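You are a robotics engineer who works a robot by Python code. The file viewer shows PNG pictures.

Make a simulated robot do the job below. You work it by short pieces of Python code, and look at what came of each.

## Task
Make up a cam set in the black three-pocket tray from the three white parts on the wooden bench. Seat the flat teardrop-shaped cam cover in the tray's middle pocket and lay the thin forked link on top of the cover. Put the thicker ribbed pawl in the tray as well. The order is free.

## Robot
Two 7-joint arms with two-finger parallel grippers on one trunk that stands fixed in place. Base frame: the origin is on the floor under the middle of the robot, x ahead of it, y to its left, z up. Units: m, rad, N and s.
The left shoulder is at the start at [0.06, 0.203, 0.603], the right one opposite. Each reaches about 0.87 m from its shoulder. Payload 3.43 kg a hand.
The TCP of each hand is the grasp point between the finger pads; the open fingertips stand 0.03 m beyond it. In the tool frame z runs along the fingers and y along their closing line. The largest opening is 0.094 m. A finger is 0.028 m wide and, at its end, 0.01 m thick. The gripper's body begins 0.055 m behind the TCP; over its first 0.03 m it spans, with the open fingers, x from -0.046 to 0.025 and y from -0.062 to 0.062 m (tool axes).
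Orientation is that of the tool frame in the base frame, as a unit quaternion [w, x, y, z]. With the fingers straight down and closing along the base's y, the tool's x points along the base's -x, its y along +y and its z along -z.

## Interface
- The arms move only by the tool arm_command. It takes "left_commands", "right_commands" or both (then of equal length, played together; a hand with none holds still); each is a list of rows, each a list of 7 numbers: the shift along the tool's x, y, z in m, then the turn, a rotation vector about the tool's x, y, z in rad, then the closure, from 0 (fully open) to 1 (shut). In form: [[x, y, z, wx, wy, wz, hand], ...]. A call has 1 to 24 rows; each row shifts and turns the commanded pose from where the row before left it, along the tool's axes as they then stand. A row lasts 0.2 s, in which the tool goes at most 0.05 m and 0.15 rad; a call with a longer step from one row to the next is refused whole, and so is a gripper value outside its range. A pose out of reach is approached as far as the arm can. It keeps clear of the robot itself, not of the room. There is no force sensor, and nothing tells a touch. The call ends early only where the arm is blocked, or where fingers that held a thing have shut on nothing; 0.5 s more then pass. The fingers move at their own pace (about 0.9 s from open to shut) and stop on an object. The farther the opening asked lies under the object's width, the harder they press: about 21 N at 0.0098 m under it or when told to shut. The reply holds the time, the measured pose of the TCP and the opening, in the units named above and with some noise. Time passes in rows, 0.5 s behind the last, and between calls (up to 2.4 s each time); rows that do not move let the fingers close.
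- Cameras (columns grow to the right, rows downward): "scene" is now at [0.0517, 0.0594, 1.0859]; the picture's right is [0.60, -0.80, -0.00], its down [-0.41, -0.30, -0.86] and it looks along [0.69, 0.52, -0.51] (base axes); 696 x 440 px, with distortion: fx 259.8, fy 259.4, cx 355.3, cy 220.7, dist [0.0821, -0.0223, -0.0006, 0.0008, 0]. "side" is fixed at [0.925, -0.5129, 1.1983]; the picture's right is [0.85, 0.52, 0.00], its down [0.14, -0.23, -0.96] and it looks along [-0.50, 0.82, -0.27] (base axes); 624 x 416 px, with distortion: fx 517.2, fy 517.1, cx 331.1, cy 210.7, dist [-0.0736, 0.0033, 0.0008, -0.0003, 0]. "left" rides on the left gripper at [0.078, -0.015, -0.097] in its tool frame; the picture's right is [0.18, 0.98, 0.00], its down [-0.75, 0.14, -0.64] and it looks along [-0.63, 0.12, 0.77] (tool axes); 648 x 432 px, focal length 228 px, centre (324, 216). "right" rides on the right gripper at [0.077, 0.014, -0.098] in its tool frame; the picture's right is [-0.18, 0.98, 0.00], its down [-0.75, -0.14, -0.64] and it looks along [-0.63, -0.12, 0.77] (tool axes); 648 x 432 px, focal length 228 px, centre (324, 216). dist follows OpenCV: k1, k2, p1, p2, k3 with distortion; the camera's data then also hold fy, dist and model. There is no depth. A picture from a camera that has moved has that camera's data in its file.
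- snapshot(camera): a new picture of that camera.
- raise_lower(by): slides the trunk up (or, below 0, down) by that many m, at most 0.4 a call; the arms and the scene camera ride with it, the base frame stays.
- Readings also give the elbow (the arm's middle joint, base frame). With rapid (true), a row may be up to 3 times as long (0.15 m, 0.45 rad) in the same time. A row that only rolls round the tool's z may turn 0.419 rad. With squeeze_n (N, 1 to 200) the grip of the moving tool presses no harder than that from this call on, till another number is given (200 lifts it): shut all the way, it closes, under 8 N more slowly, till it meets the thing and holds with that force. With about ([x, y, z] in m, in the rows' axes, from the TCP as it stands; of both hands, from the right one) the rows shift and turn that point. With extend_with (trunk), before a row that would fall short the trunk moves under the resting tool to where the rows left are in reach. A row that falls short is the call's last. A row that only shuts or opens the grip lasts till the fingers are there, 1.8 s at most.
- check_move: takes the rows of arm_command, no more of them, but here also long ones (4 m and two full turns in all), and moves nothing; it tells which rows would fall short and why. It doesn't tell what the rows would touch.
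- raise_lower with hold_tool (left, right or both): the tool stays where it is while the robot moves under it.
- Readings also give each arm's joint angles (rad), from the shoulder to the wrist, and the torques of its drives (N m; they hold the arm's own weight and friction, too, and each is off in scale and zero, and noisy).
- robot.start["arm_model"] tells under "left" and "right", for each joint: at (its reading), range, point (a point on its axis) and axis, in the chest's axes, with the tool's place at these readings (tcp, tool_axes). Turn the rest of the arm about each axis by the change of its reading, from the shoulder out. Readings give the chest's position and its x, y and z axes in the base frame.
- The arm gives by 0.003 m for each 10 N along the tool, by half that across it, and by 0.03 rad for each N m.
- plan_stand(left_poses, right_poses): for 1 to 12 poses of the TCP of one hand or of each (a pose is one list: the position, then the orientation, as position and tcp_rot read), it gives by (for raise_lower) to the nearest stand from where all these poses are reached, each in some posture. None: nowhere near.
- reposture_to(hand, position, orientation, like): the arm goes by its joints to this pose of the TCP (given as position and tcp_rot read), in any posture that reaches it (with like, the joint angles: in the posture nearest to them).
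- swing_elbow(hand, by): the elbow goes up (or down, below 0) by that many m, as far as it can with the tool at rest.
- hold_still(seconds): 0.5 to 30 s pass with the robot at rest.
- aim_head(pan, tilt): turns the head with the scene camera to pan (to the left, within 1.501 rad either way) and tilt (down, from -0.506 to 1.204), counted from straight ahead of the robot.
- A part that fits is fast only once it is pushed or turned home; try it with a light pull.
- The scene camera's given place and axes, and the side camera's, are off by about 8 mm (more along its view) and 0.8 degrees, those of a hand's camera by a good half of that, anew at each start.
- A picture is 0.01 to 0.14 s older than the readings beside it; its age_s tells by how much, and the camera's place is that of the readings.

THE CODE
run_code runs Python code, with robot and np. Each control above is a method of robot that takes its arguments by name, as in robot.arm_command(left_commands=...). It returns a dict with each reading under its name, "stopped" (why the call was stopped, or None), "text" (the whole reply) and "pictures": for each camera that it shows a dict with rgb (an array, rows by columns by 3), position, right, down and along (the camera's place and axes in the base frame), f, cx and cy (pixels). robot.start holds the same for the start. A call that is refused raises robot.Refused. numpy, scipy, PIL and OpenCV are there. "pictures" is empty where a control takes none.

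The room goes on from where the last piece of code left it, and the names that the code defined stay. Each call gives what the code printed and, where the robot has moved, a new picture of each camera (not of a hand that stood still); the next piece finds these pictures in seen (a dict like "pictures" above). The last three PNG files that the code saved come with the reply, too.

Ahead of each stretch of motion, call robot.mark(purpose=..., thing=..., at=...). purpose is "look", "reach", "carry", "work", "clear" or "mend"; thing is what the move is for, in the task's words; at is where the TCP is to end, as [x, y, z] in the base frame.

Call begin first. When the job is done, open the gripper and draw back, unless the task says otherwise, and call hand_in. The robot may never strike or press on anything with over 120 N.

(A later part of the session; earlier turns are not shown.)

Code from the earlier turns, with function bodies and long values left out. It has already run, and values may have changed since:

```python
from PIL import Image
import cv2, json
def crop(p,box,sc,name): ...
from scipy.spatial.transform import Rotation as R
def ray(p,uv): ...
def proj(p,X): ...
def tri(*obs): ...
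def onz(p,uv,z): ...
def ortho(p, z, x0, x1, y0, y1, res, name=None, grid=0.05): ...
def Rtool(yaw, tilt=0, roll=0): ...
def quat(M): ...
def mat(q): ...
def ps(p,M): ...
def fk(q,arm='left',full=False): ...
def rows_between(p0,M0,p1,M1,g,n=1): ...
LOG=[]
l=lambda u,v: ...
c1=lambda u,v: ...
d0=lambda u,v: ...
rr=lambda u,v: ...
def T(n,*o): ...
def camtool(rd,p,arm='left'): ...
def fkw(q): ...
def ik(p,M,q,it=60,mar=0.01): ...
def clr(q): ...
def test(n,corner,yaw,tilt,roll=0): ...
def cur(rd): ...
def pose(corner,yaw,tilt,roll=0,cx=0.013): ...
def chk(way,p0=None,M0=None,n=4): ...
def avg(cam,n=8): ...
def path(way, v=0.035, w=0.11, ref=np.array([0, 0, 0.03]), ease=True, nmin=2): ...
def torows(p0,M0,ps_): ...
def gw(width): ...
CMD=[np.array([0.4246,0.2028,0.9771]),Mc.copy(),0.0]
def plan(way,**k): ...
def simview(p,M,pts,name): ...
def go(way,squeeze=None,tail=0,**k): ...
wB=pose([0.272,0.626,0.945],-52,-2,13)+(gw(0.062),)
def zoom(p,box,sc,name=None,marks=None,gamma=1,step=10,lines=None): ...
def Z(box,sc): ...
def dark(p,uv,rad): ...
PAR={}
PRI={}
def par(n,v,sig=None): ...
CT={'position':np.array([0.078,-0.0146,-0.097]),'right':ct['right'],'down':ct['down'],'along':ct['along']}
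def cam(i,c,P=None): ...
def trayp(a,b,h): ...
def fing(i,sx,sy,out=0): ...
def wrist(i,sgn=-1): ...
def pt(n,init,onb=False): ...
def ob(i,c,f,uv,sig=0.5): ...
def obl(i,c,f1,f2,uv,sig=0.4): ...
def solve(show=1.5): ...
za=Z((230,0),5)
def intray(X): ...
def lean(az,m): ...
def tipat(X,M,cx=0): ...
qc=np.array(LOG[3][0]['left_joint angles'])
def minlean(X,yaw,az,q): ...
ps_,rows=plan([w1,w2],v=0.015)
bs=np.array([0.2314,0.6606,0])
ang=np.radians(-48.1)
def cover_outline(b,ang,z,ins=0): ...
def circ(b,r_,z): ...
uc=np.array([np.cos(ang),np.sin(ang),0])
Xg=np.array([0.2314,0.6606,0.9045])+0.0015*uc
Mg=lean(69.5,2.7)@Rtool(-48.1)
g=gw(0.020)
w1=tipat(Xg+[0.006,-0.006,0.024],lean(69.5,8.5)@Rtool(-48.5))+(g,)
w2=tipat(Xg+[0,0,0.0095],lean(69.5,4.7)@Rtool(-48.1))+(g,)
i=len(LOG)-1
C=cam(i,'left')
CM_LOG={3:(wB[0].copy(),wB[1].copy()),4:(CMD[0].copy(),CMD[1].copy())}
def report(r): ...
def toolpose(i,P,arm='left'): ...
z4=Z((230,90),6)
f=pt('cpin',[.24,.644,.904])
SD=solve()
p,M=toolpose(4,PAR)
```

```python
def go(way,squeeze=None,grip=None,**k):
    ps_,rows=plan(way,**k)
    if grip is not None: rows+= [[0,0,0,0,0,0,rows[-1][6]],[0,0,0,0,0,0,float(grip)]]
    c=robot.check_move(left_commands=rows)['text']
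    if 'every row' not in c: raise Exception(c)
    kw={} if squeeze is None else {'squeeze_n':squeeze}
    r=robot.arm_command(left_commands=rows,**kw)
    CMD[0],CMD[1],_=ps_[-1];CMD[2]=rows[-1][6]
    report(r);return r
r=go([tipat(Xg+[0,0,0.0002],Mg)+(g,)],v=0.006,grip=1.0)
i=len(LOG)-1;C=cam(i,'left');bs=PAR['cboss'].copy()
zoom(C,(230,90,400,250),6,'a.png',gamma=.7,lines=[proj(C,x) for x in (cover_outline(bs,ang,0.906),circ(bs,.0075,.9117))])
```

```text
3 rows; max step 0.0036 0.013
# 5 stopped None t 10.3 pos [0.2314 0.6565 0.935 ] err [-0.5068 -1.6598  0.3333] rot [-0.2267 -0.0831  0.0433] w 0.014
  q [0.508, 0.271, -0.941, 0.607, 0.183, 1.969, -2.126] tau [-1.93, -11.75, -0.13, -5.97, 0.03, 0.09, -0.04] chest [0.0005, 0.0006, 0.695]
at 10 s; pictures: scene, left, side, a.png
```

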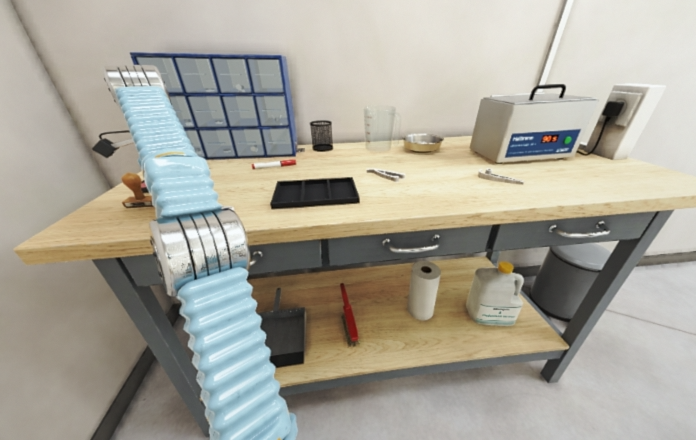

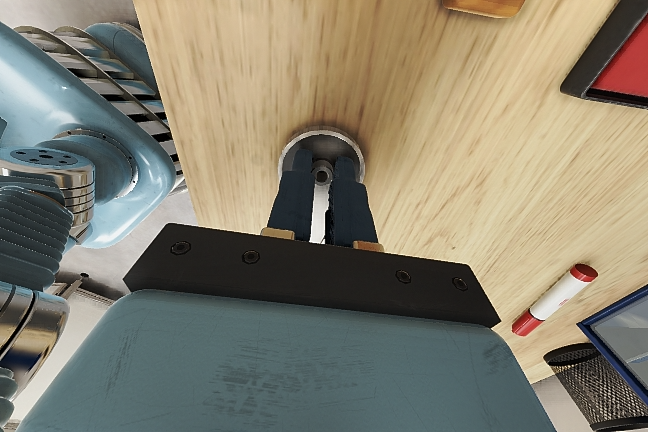

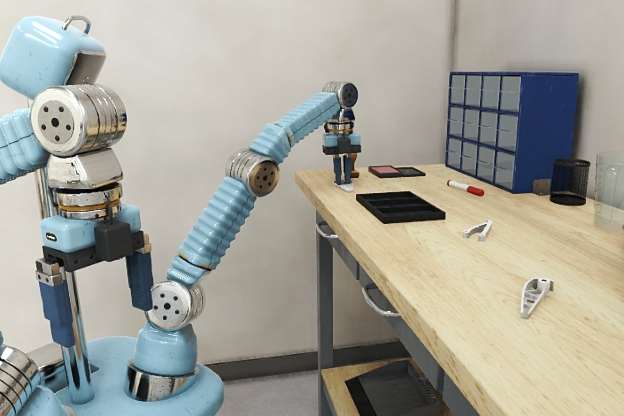

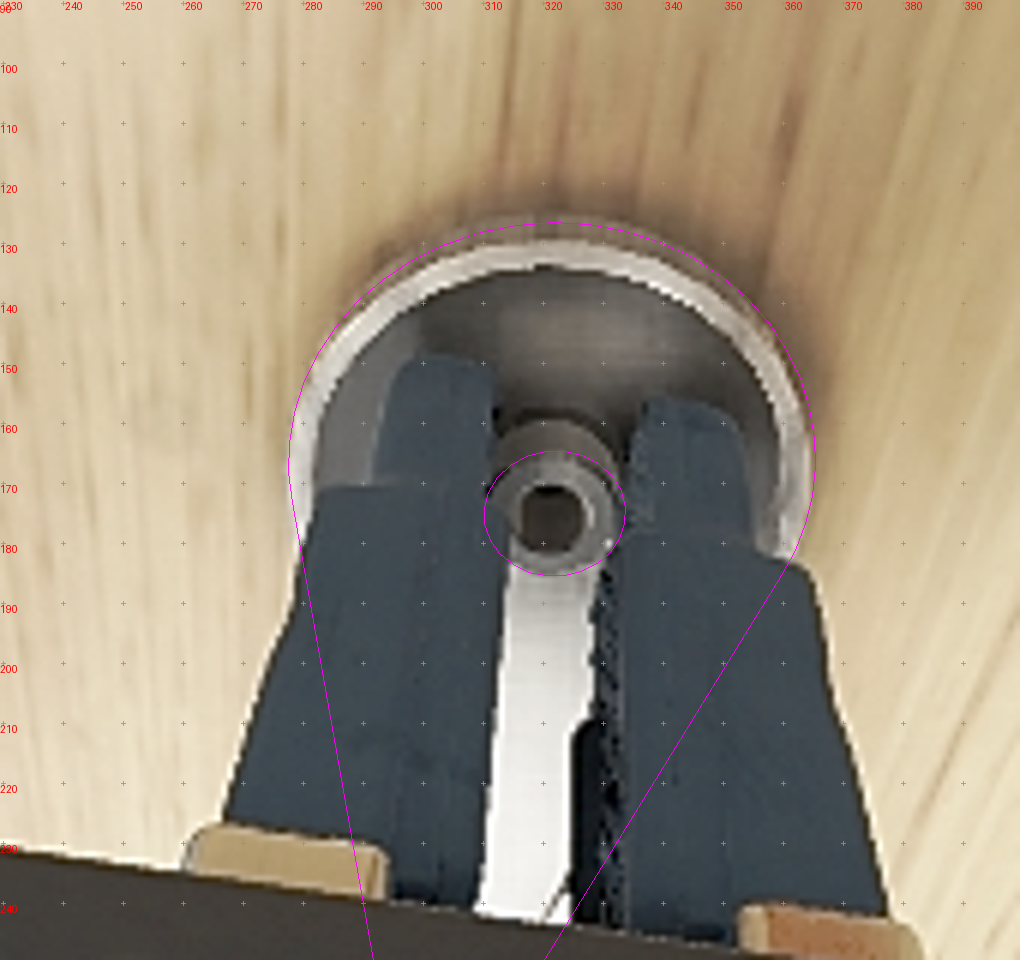

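```python
tc=np.r_[PAR['tray'][:2],0];ua=np.array([np.cos(PAR['tray'][2]),np.sin(PAR['tray'][2]),0]);ub=np.array([-ua[1],ua[0],0])
Xp=tc-0.0305*ua
robot.mark(purpose="carry",thing="cam cover",at=[float(Xp[0]),float(Xp[1]),0.938])
pg,Mgm=toolpose(5,PAR)
w1=tipat(Xg+[0.002,-0.004,0.02],lean(62,8)@Rtool(-47))+(1.0,)
w2=tipat([0.265,0.625,0.945],lean(55,11)@Rtool(-28))+(1.0,)
r=go([w1,w2],v=0.02)
i=len(LOG)-1
def inhand(X,i,pg,Mg_):
    p,M=toolpose(i,PAR);return (np.array(X)-pg)@Mg_@M.T+p
for c,box,scl,nm in(('left',(230,90,400,250),6,'a.png'),('side',(320,150,400,200),14,'b.png')):
    C=cam(i,c);zoom(C,box,scl,nm,gamma=.7,lines=[proj(C,inhand(x,i,pg,Mgm)) for x in (cover_outline(bs,ang,0.906),circ(bs,.0075,.9117))])
```

```text
6 rows; max step 0.0145 0.098
# 6 stopped stopped in row 6 (left hand): the held thing left the tool; the commanded pose is now the measured one t 12.1 pos [0.2587 0.6216 0.9745] err [-3.0167  1.289   0.0512] rot [-0.1827 -0.0287 -0.029 ] w 0.0
  q [0.099, 0.108, -0.937, 0.73, -0.079, 1.855, -1.562] tau [-1.62, -6.44, 1.21, -5.92, 0.1, -0.15, -0.05] chest [0.0005, 0.0005, 0.695]
at 12 s; pictures: scene, left, side, a.png, b.png
```

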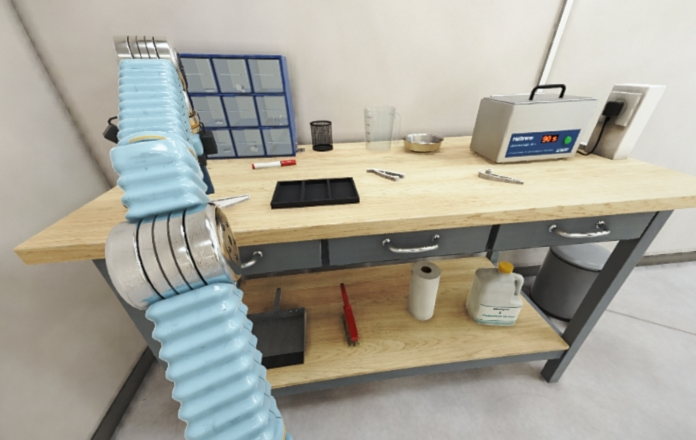

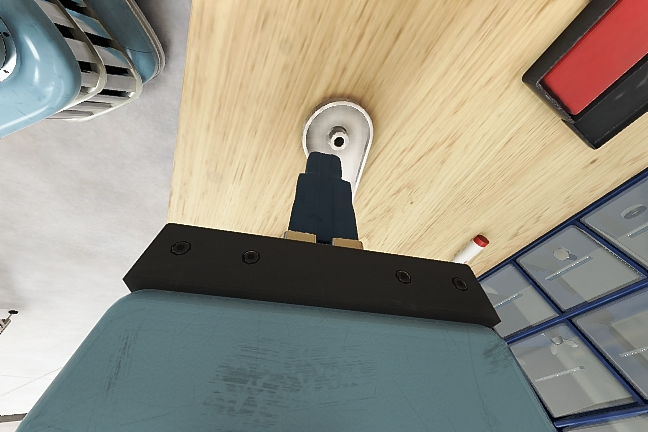

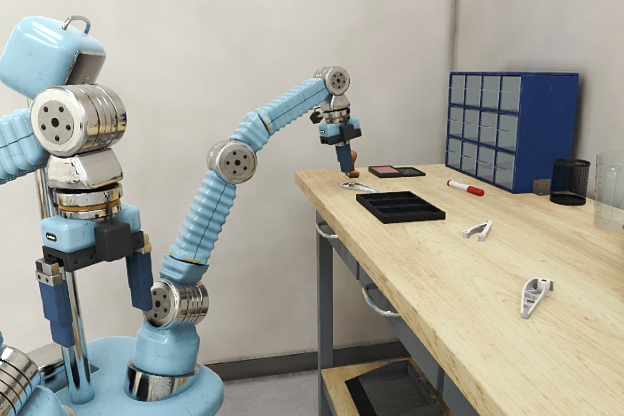

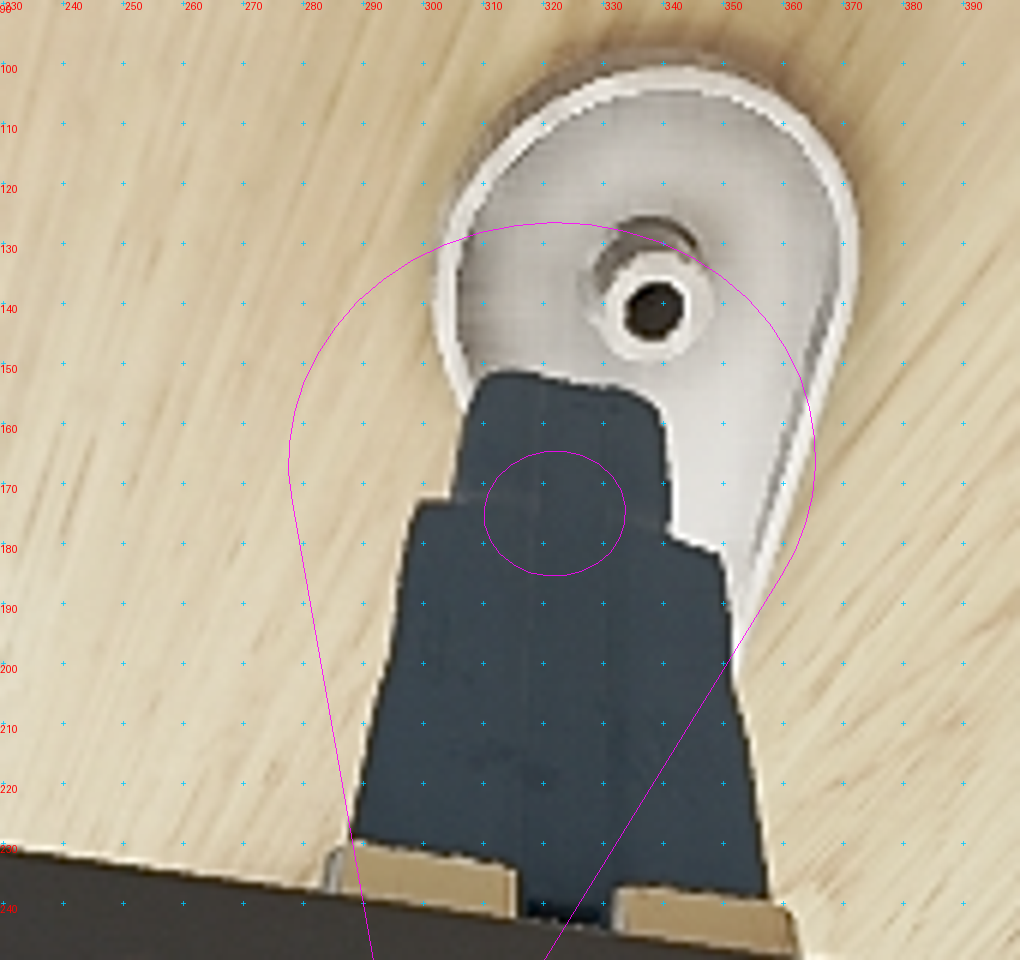

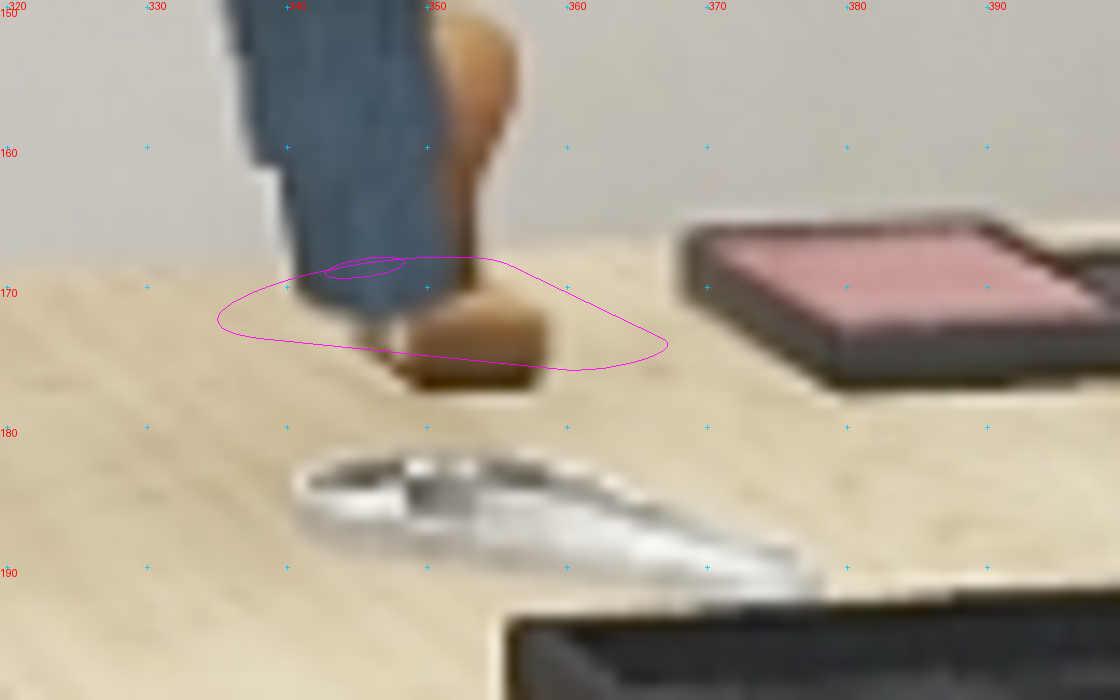

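```python
CM_LOG.pop(6)
def sync(i):
    rd,pics=LOG[i];p,M=cur(rd);p2=pics['left']['position']-M@CT['position'];print(p,p2)
    CMD[0]=(p+p2)/2;CMD[1]=M;CM_LOG[i]=(p2,M)
sync(6)
C=cam(6,'left');b6=onz(C,dark(C,z4(654,311),7),0.9117);print(b6)
E=[onz(C,z4(*uv),0.9063) for uv in [(845,335),(815,435),(778,550),(738,660)]]
d=E[-1]-E[0];a6=np.arctan2(d[1],d[0])+np.radians(13);print(np.degrees(a6))
def cover_outline(b,ang,z):
    a=np.radians(13);t1=np.linspace(np.pi/2-a,3*np.pi/2+a,30);t2=np.linspace(-np.pi/2+a,np.pi/2-a,12)
    P=np.r_[np.c_[np.cos(t1),np.sin(t1)]*0.028+[0.0005,0],np.c_[np.cos(t2),np.sin(t2)]*0.0112+[0.0795,0]];P=np.r_[P,P[:1]]
    c,s_=np.cos(ang),np.sin(ang);return np.c_[b[0]+P[:,0]*c-P[:,1]*s_,b[1]+P[:,0]*s_+P[:,1]*c,np.full(len(P),z)]
for c,box,scl,nm in(('left',(280,85,400,215),8,'a.png'),('side',(320,160,400,200),14,'b.png'),('scene',(195,180,275,215),14,'c.png')):
    C=cam(6,c);zoom(C,box,scl,nm,gamma=.9,lines=[proj(C,x) for x in (cover_outline(b6,a6,0.9063),circ(b6,.0075,.9117))])
```

```text
[0.2587 0.6216 0.9745] [0.2617 0.6211 0.9748]
[0.265  0.6454 0.9117]
-14.056477718798032
at 12 s; pictures: a.png, b.png, c.png
```

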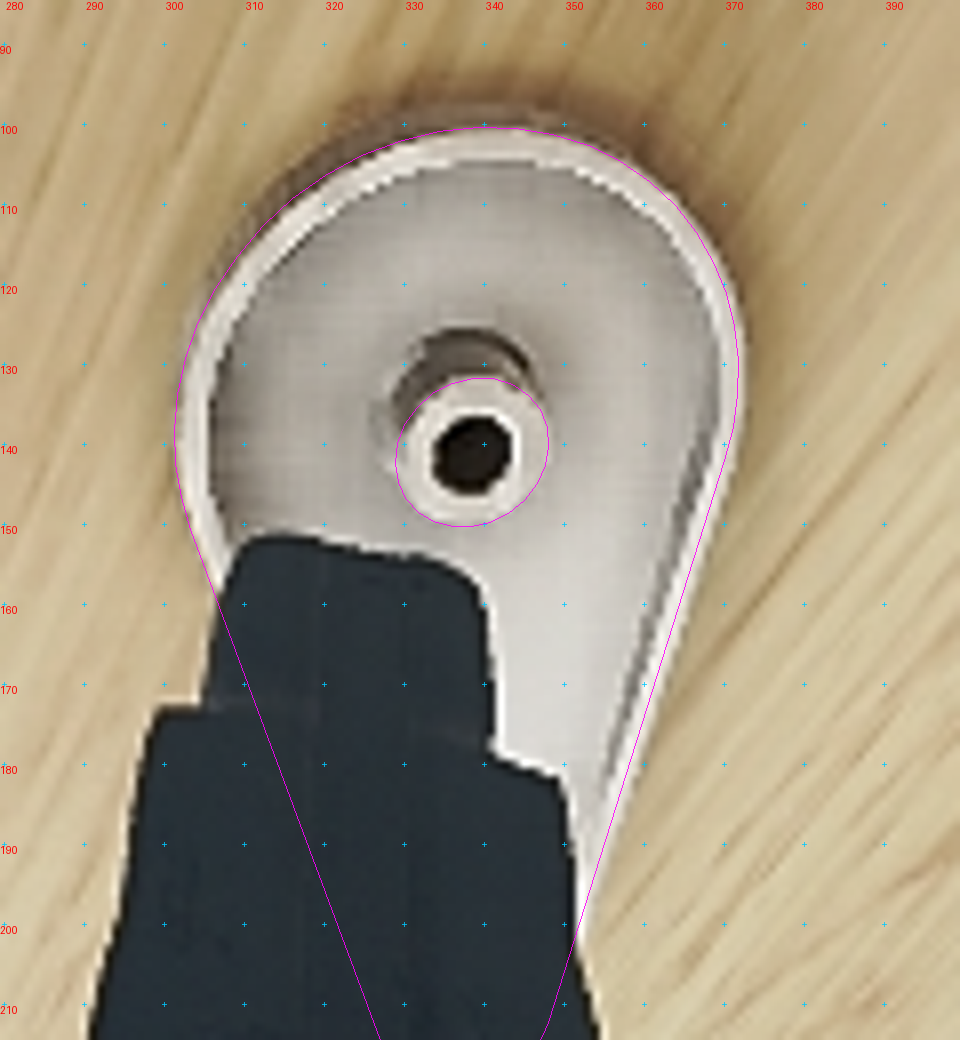

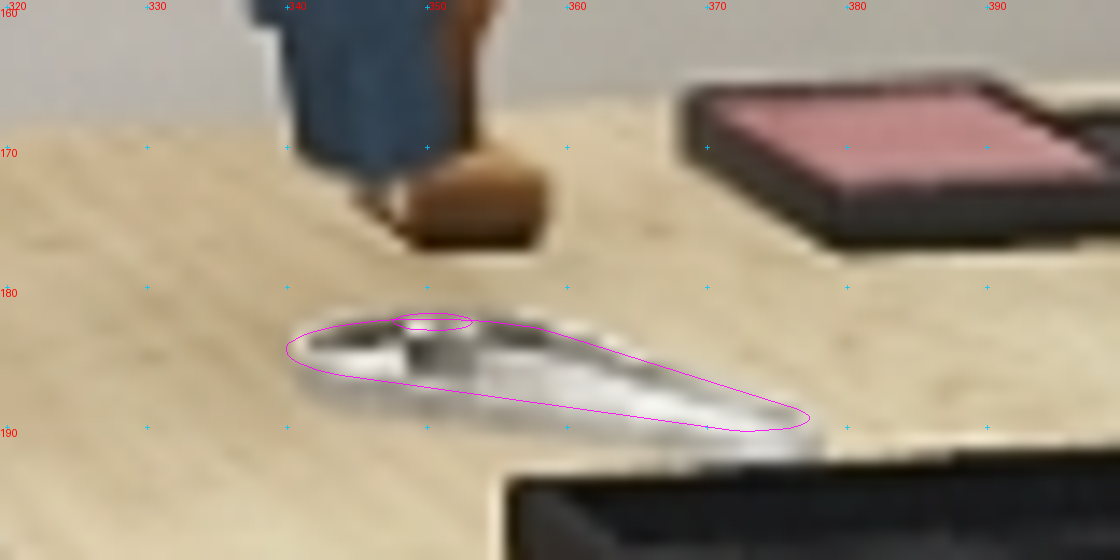

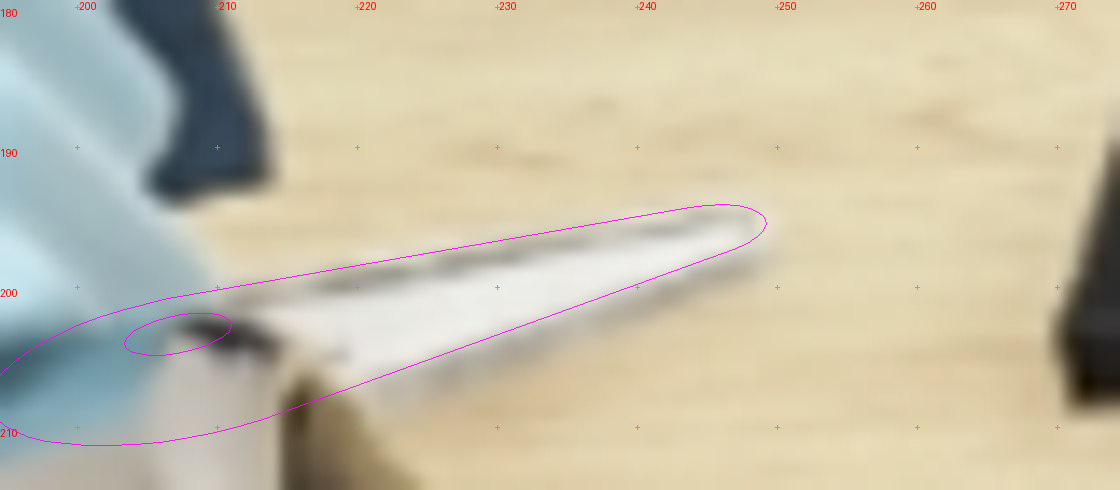

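```python
CMD[0]=np.array([0.2612,0.6207,0.9746]);CMD[1]=w2[1]@R.from_rotvec(0.4*R.from_matrix(w2[1].T@cur(LOG[6][0])[1]).as_rotvec()).as_matrix();CM_LOG[6]=(2*CMD[0]-cur(LOG[6][0])[0],CMD[1])
C=cam(6,'left');b6=onz(C,dark(C,z4(654,311),7),0.9117);a6=np.radians(-13.9)
u6=np.array([np.cos(a6),np.sin(a6),0]);DG=0.063
Xg=np.r_[b6[:2],0.9017]+DG*u6;print(b6,Xg)
qc=np.array(LOG[6][0]['left_joint angles'])
for t in (13,15,17,19):
    print(t,[ (lambda qe:(round(qe[1],4),qe[0][[3,5]].round(2)))(ik(*pose(X,y,t),q,it=150,mar=0.005)) for X,y,q in((Xg,-13.9,qc),(Xp+DG*ua+[0,0,.905],45,np.r_[qc[:6],.2]),(Xp+DG*ua+[0,0,.917],45,np.r_[qc[:6],.2]))])
TG=17
g=gw(0.046)
w1=pose(Xg-0.012*u6+[0,0,0.028],-15.5,TG-1,7.5)+(g,)
w2=pose(Xg+[0,0,0.010],-13.9,TG,2.5)+(g,)
w3=pose(Xg,-13.9,TG,0)+(g,)
robot.mark(purpose="mend",thing="cam cover",at=[float(x) for x in w3[0]])
CMD[2]=g
r=go([w1,w2,w3],v=0.012)
i=len(LOG)-1;C=cam(i,'left')
zoom(C,(230,0,420,245),5,'a.png',gamma=.7,lines=[proj(C,x) for x in (cover_outline(b6,a6,0.9063),circ(b6,.0075,.9117))])
```

```text
[0.2659 0.6448 0.9117] [0.3271 0.6296 0.9017]
13 [(np.float64(0.0001), array([0.45, 2.  ])), (np.float64(0.0245), array([0.25, 1.97])), (np.float64(0.0448), array([0.25, 2.  ]))]
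15 [(np.float64(0.0), array([0.5 , 1.99])), (np.float64(0.0), array([0.44, 1.81])), (np.float64(0.0325), array([0.25, 1.97]))]
17 [(np.float64(0.0), array([0.55, 1.96])), (np.float64(0.0), array([0.59, 1.71])), (np.float64(0.0), array([0.41, 1.81]))]
19 [(np.float64(0.0), array([0.59, 1.93])), (np.float64(0.0), array([0.69, 1.63])), (np.float64(0.0), array([0.57, 1.7 ]))]
10 rows; max step 0.0123 0.054
# 7 stopped None t 14.6 pos [0.3317 0.6287 0.9358] err [ 1.0878 -0.049   1.61  ] rot [ 0.0209 -0.0469 -0.2734] w 0.0465
  q [0.503, 0.332, -0.853, 0.545, 0.487, 1.962, -1.299] tau [-3.45, -14.48, 0.06, -5.6, 0.22, -0.13, -0.08] chest [0.0007, 0.0007, 0.695]
at 15 s; pictures: scene, left, side, a.png
```

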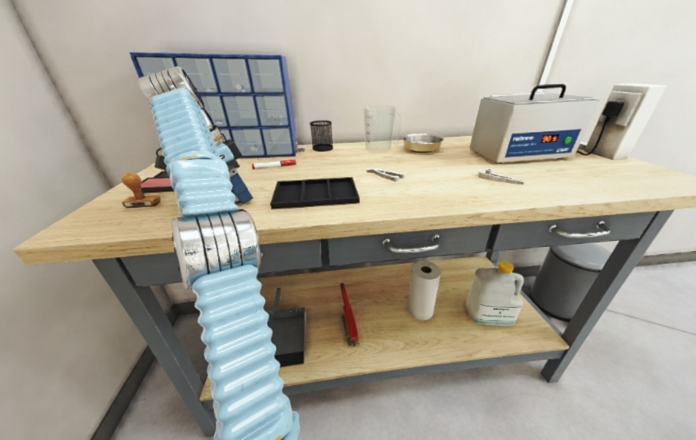

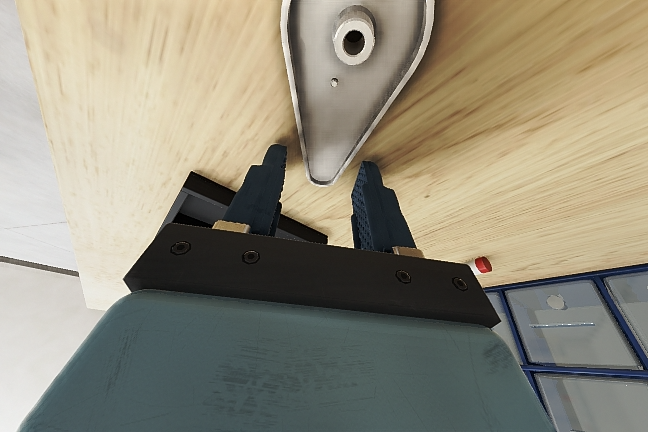

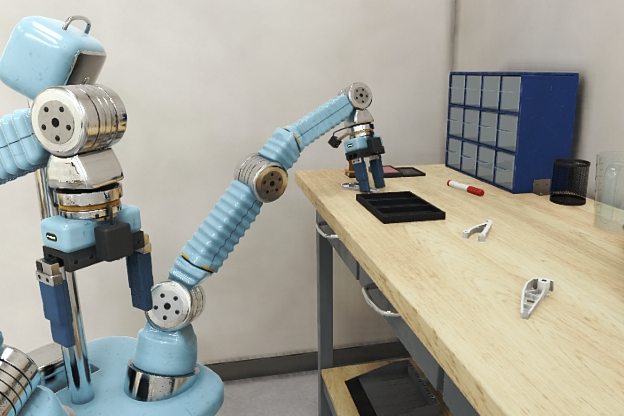

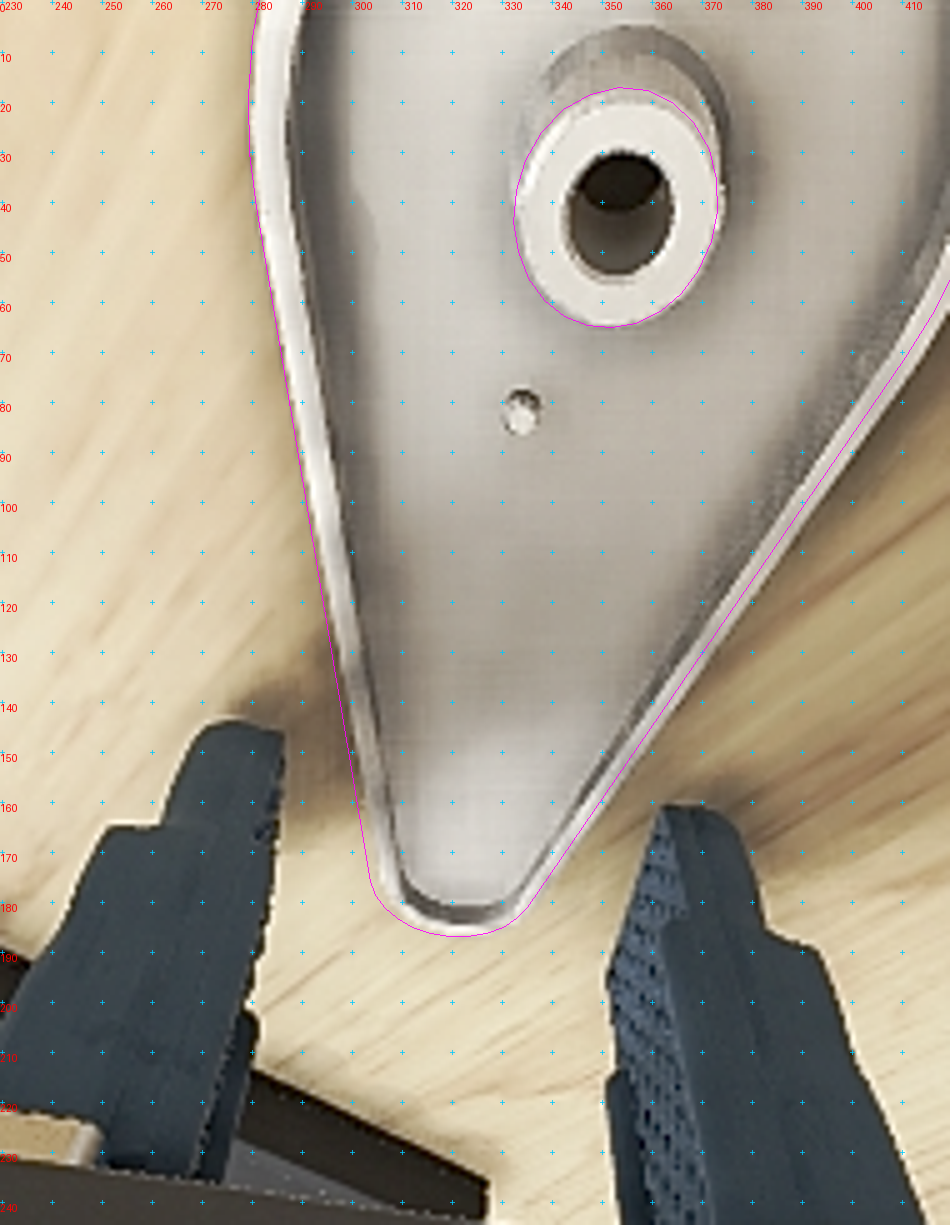

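```python
def traylines(h=1):
    t=PAR['tray'];out=[np.array([trayp(a,b,k)(PAR) for a,b in((-1,-1),(1,-1),(1,1),(-1,1),(-1,-1))]) for k in (0,1)]
    for b0 in (-0.066,0,0.066):
        out.append(np.array([trayp(a*0.062/t[3],(b0+b*0.03)/t[4],h)(PAR) for a,b in((-1,-1),(1,-1),(1,1),(-1,1),(-1,-1))]))
    return out
zoom(C,(150,160,340,255),7,'a.png',gamma=.6,lines=[proj(C,x) for x in traylines()])
print(LOG[7][1]['left']['position']-cur(LOG[7][0])[1]@CT['position']-CMD[0])
print([fing(7,1,b)(PAR) for b in(-1,1)])
```

```text
[ 0.0007 -0.0011  0.0011]
[array([0.321 , 0.6065, 0.9023]), array([0.3328, 0.6532, 0.9023])]
at 15 s; pictures: a.png
```

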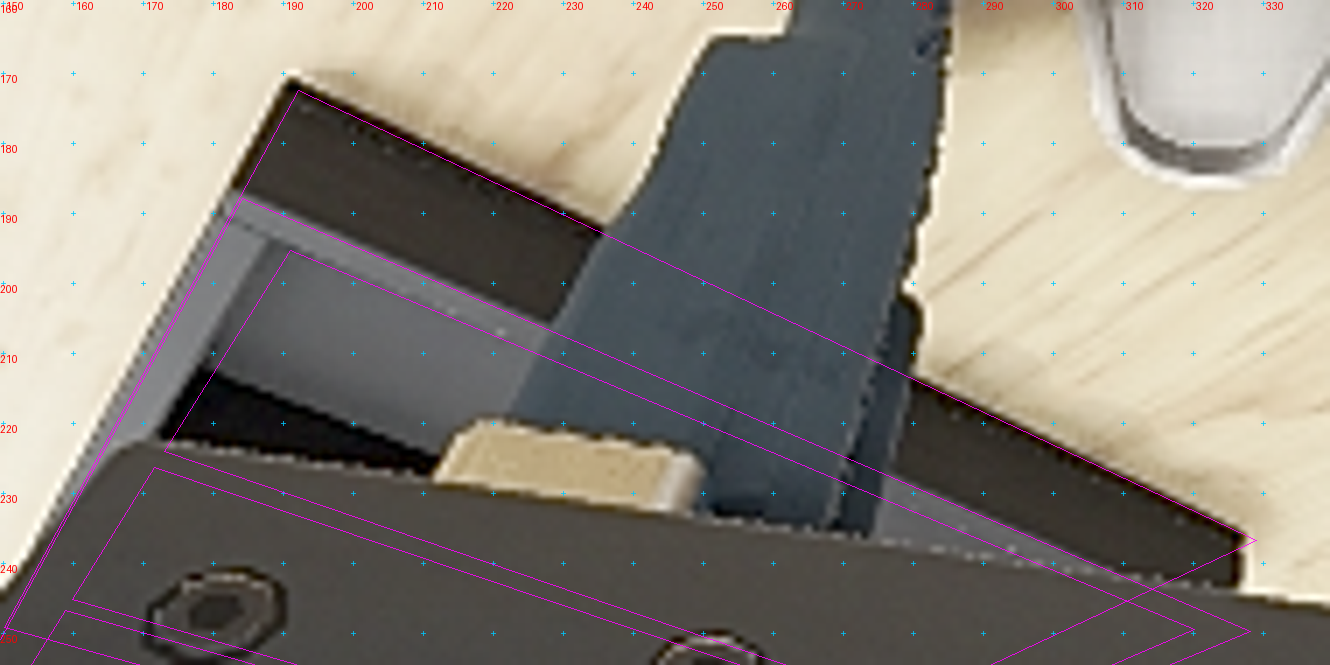

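```python
def toolpose(i,P,arm='left'):
    rd,pics=LOG[i];p=np.array(rd[arm+'_position']);M=mat(rd[arm+'_tcp_rot'])
    p2=pics['left']['position']-M@CT['position']
    p=(p+p2+CM_LOG[i][0])/3 if i in CM_LOG else (p+p2)/2
    k='n%d'%i
    if k in P: p=p+P[k][:3];M=cv2.Rodrigues(P[k][3:])[0]@M
    return p,M
CM_LOG[6]=(np.array([0.2612,0.6207,0.9746]),CMD[1])
z7=Z((150,160),7)
ob(7,'left',trayp(-1,1,0),z7(288,75),.4);ob(7,'left',trayp(1,1,0),z7(1247,535),.4);ob(7,'left',trayp(-1,1,1),z7(231,188),.6)
obl(7,'left',trayp(-1,1,0),trayp(-1,-1,0),z7(20,570),.5);obl(7,'left',trayp(-1,1,1),trayp(1,1,1),z7(1150,585),.5)
f=pt('cboss2',b6);ob(7,'left',f,za(620,214),.4);ob(6,'left',f,dark(LOG[6][1]['left'],z4(654,311),7),.3)
f=pt('cpin2',b6+[.02,-.01,-.007]);ob(7,'left',f,za(521,419),.4)
ob(7,'left',fing(7,1,-1),za(285,732),.4);ob(7,'left',fing(7,1,1),za(661,806),.4);ob(7,'left',fing(7,-1,1),za(605,980),.6)
for k in PRI:
    if k[0]=='n':PRI[k]=(np.zeros(6),np.array([.0005]*3+[.0017]*3))
SD=solve(2)
for k in ('c_left','zb','tray','cboss','cboss2','n7','pad','wf'):print(k,PAR[k],SD[k])
print([fing(7,1,b)(PAR)-[0,0,PAR['zb'][0]] for b in(-1,1)],toolpose(7,PAR)[0]-CMD[0])
p,M=toolpose(7,PAR);C=cam(7,'left');print(M.T@(onz(C,za(620,214),0.9117)-p),M.T@(onz(C,za(460,937),0.9063)-p))
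```

```text
cost 31.953942791585213 256
 res 36 1 scene [187.125 207.75 ] [ 0.5924 -0.5584]
c_left [ 0.0032  0.0068 -0.0022 -0.0069 -0.0051 -0.0103] [0.0003 0.0004 0.0006 0.0026 0.002  0.0016]
zb [0.9001] [0.0005]
tray [0.465  0.5059 0.7859 0.0678 0.1016 0.015 ] [0.0005 0.0005 0.0024 0.0003 0.0003 0.0003]
cboss [0.2313 0.6597 0.9114] [0.0005 0.0004 0.0009]
cboss2 [0.2682 0.6453 0.9065] [0.0019 0.0005 0.0043]
n7 [ 0.0003  0.0006  0.0003 -0.0003 -0.      0.0012] [0.0005 0.0004 0.0004 0.0016 0.0016 0.0017]
pad [0.0008] [0.0001]
wf [0.0138] [0.0001]
[array([0.3214, 0.6068, 0.0026]), array([0.3331, 0.6533, 0.0026])] [0.0009 0.0002 0.0012]
[ 0.0712 -0.0002  0.003 ] [-0.0141  0.0029  0.0347]
at 15 s; pictures: none, as the robot has not moved
```

```python
b7=onz(C,za(620,214),0.9114);t7=onz(C,za(460,937),0.906)
Lp=[onz(C,za(*uv),0.906) for uv in [(265,260),(375,860)]];Rp=[onz(C,za(*uv),0.906) for uv in [(945,300),(535,895)]]
d1=Lp[1]-Lp[0];d2=Rp[1]-Rp[0];u=d1/np.linalg.norm(d1)+d2/np.linalg.norm(d2)
print(np.degrees(np.arctan2(u[1],u[0])),np.degrees(np.arctan2(*(t7-b7)[1::-1])),np.linalg.norm((t7-b7)[:2]))
a7=(np.arctan2(u[1],u[0])+np.arctan2(*(t7-b7)[1::-1]))/2;u7=np.array([np.cos(a7),np.sin(a7),0])
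CMD[0]=toolpose(7,PAR)[0]
Xg=np.r_[b7[:2],0.9009]+DG*u7
w3=pose(Xg,np.degrees(a7),TG,0)+(g,);print(w3[0]-CMD[0])
r=go([w3],v=0.003,grip=1.0,squeeze=8)
i=len(LOG)-1;C=cam(i,'left')
zoom(C,(230,0,440,245),5,'a.png',gamma=.7,lines=[proj(C,x) for x in (cover_outline(b7,a7,0.906),circ(b7,.0075,.9114))])
```

```text
-13.29769643613704 -12.144032821959266 0.09108389724666449
[-0.      0.0015 -0.002 ]
3 rows; max step 0.001 0.008
# 8 stopped None t 16.7 pos [0.3305 0.6301 0.9334] err [-0.9845 -0.4039  0.01  ] rot [-0.1138  0.1165 -0.4148] w 0.0306
  q [0.497, 0.328, -0.857, 0.559, 0.48, 1.951, -1.286] tau [-2.84, -13.75, 0.03, -5.83, 0.33, -0.03, 0.0] chest [0.0006, 0.0007, 0.695]
at 17 s; pictures: scene, left, side, a.png
```

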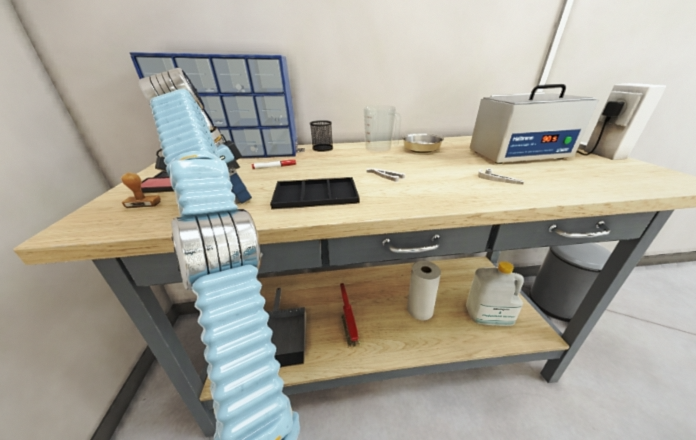

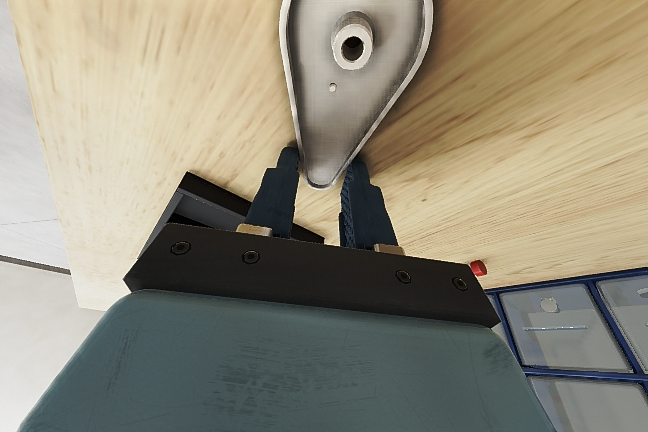

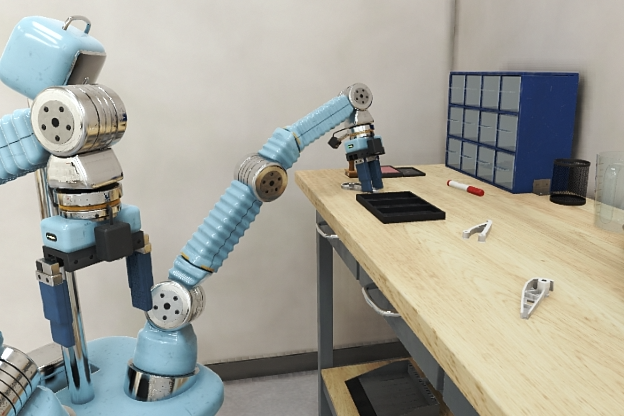

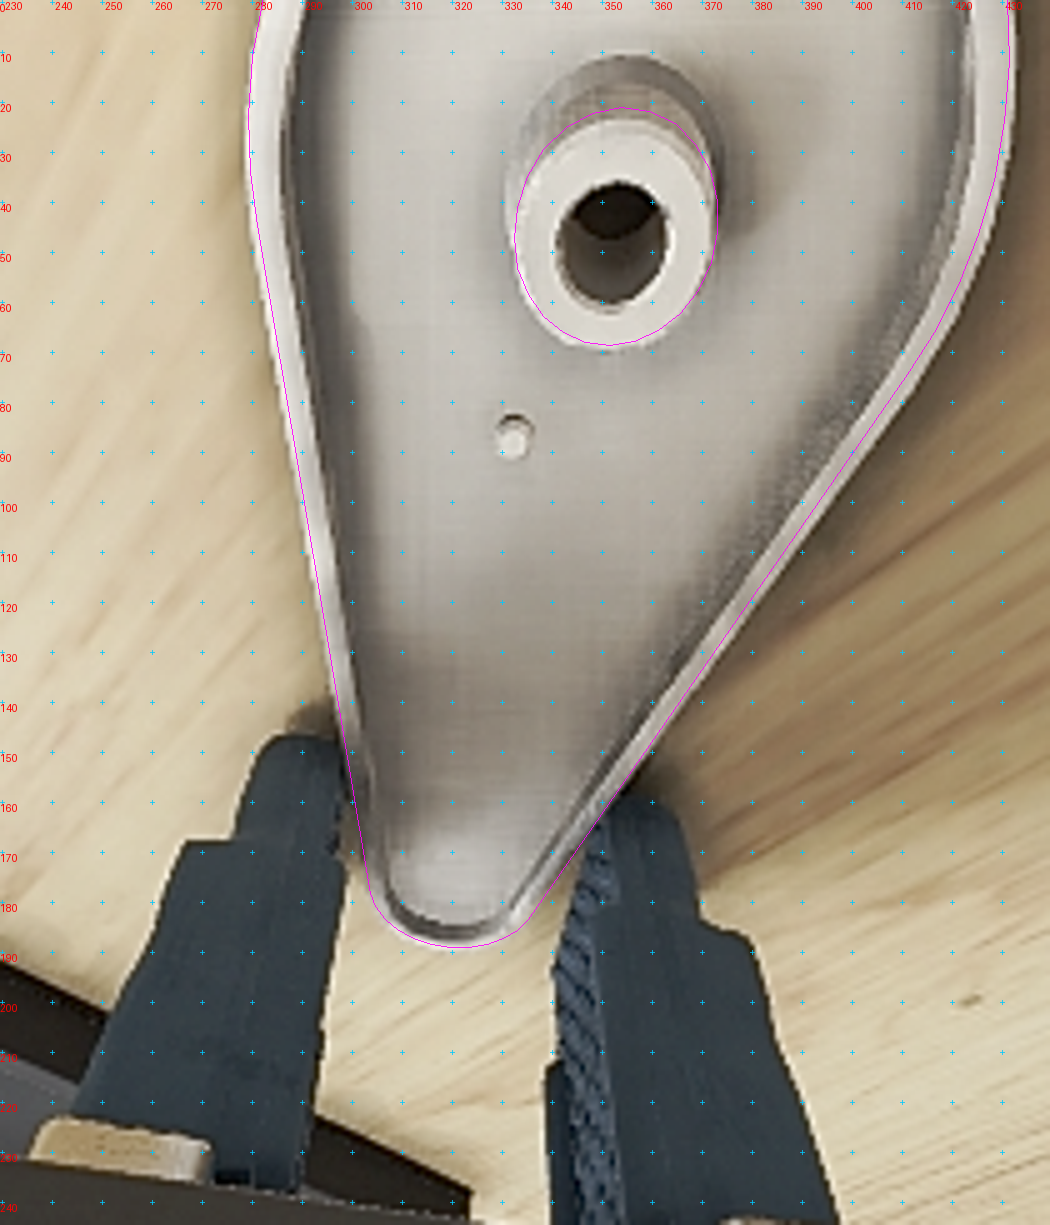

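```python
tc=np.r_[PAR['tray'][:2],0];Xp=tc-0.0315*ua
pg,Mgm=toolpose(8,PAR)
robot.mark(purpose="carry",thing="cam cover",at=[float(x) for x in pose(Xp+DG*ua+[0,0,.905],45,TG)[0]])
r=go([pose(Xg+[-0.001,-0.003,0.013],np.degrees(a7)+1,TG,2.5)+(1.0,)],v=0.005)
i=len(LOG)-1;C=cam(i,'left')
zoom(C,(230,0,440,245),5,'a.png',gamma=.7,lines=[proj(C,inhand(x,i,pg,Mgm)) for x in (cover_outline(b7,a7,0.906),circ(b7,.0075,.9114))])
C=cam(i,'side');zoom(C,(320,150,400,200),14,'b.png',lines=[proj(C,inhand(x,i,pg,Mgm)) for x in (cover_outline(b7,a7,0.906),circ(b7,.0075,.9114))])
```

```text
5 rows; max step 0.0038 0.013
# 9 stopped None t 18.0 pos [0.3295 0.6255 0.9458] err [-0.7101 -0.6787 -0.5591] rot [-0.1208  0.036  -0.2332] w 0.0305
  q [0.424, 0.286, -0.873, 0.592, 0.421, 1.909, -1.267] tau [-2.59, -12.19, 0.57, -6.23, 0.37, -0.08, -0.07] chest [0.0006, 0.0006, 0.695]
at 18 s; pictures: scene, left, side, a.png, b.png
```

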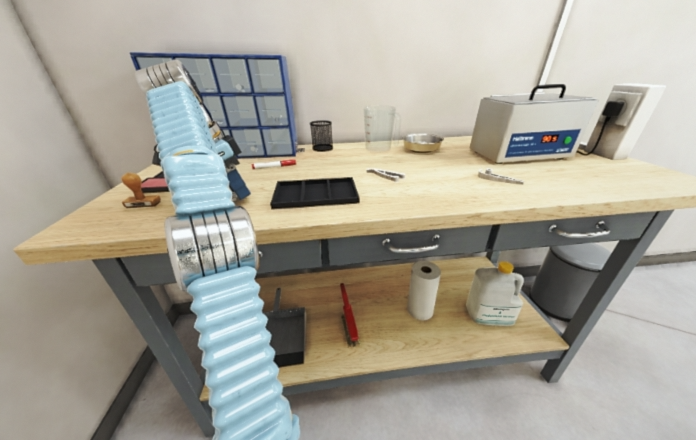

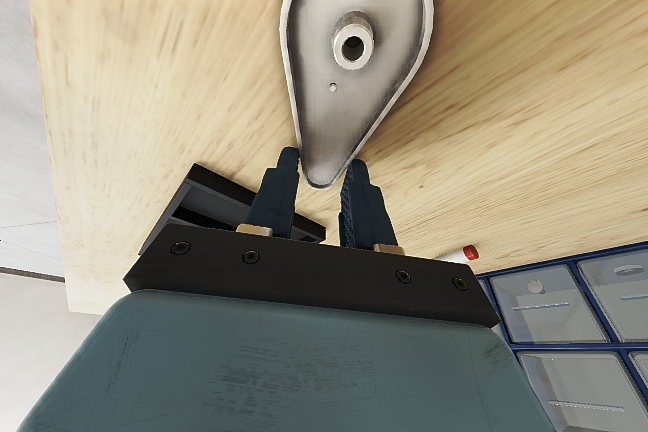

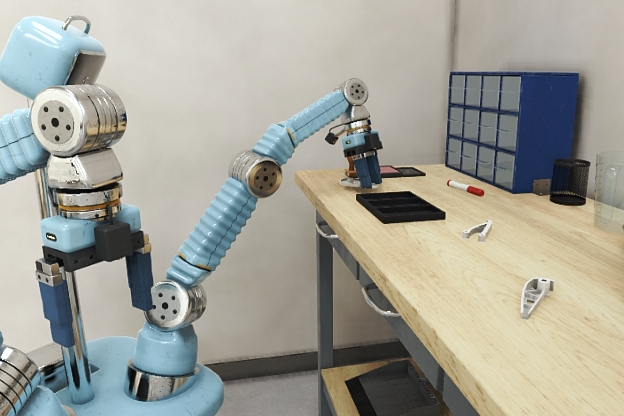

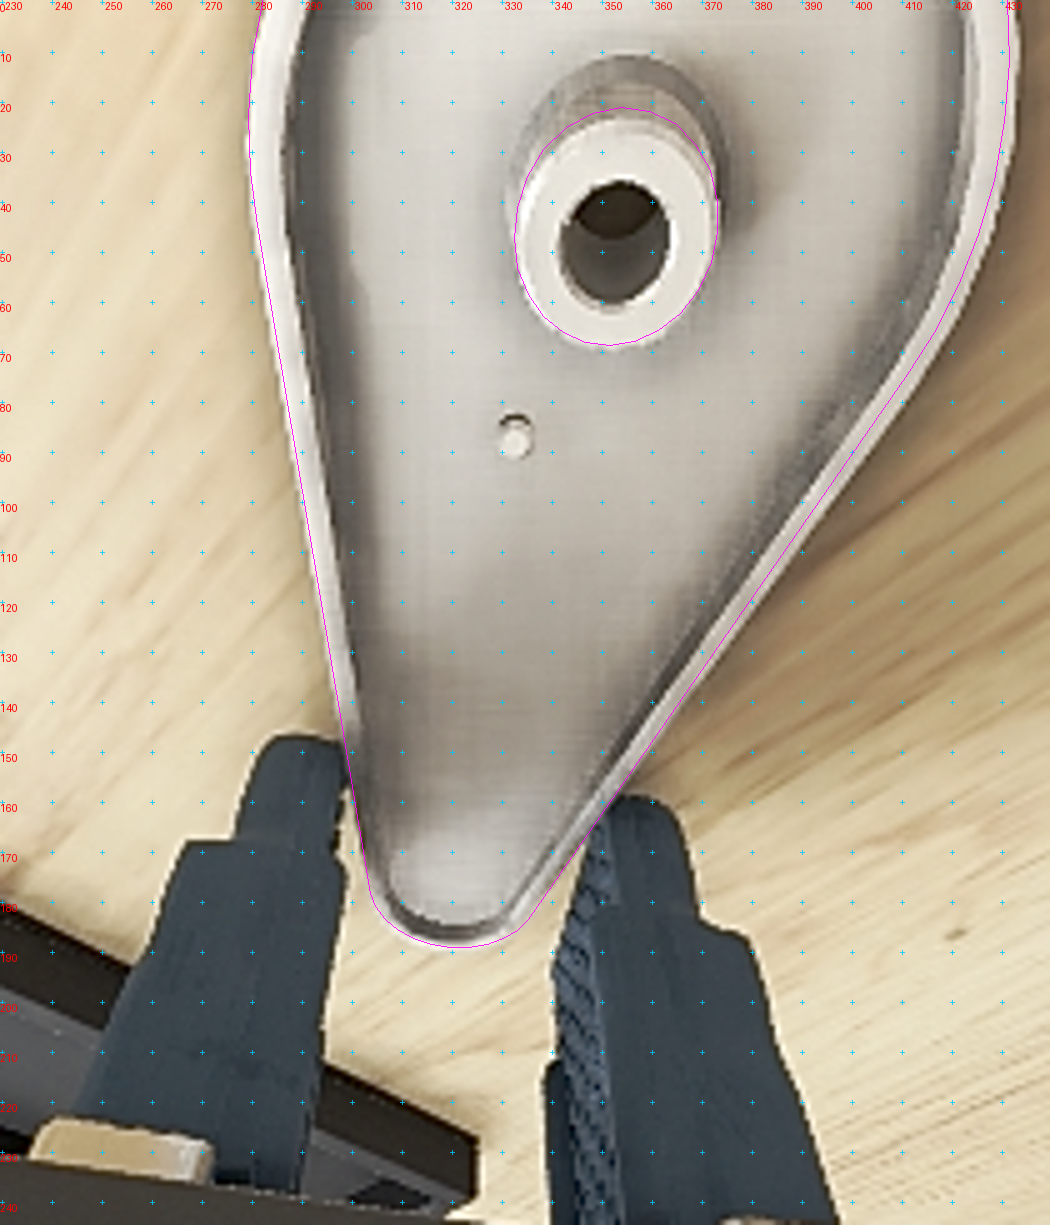

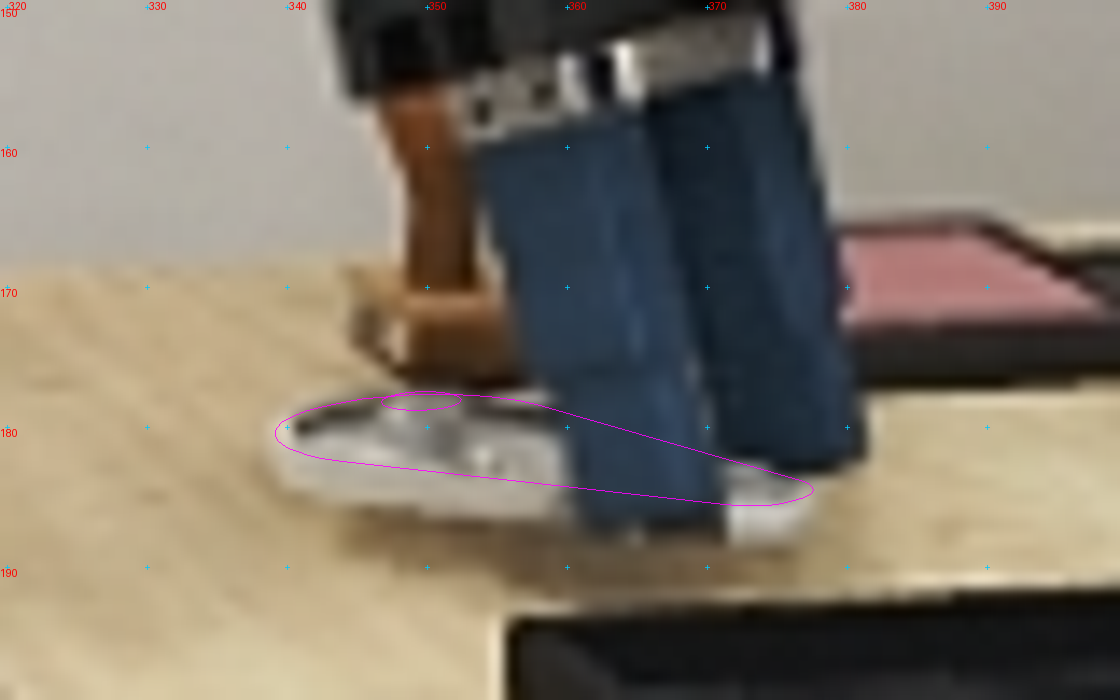

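```python
Xc=Xp+DG*ua
w1=pose([0.338,0.603,0.934],-5,18,4)+(1.0,)
w2=pose([0.41,0.555,0.939],20,19.5,2)+(1.0,)
w3=pose(Xc+[0,0,0.929],45,20.5,0)+(1.0,)
r=go([w1,w2,w3],v=0.018,w=0.09)
i=len(LOG)-1;C=cam(i,'left')
zoom(C,(60,0,620,260),2,'a.png',gamma=.55,step=20,lines=[proj(C,inhand(x,i,pg,Mgm)) for x in (cover_outline(b7,a7,0.906),circ(b7,.0075,.9114))]+[proj(C,x) for x in traylines()[1:]])
C=cam(i,'side');zoom(C,(345,165,455,230),11,'b.png',gamma=.7,lines=[proj(C,inhand(x,i,pg,Mgm)) for x in (cover_outline(b7,a7,0.906),circ(b7,.0075,.9114))]+[proj(C,x) for x in traylines()[1:]])
```

```text
13 rows; max step 0.019 0.09
# 10 stopped None t 21.3 pos [0.4882 0.5272 0.9628] err [-0.2156 -2.1863  1.1471] rot [ 0.0389 -0.0382 -0.208 ] w 0.0303
  q [-0.141, 0.447, -1.018, 0.571, 0.117, 1.702, 0.08] tau [-4.53, -10.94, 0.16, -6.23, 0.06, -0.29, -0.05] chest [0.0009, 0.0003, 0.6945]
at 21 s; pictures: scene, left, side, a.png, b.png
```

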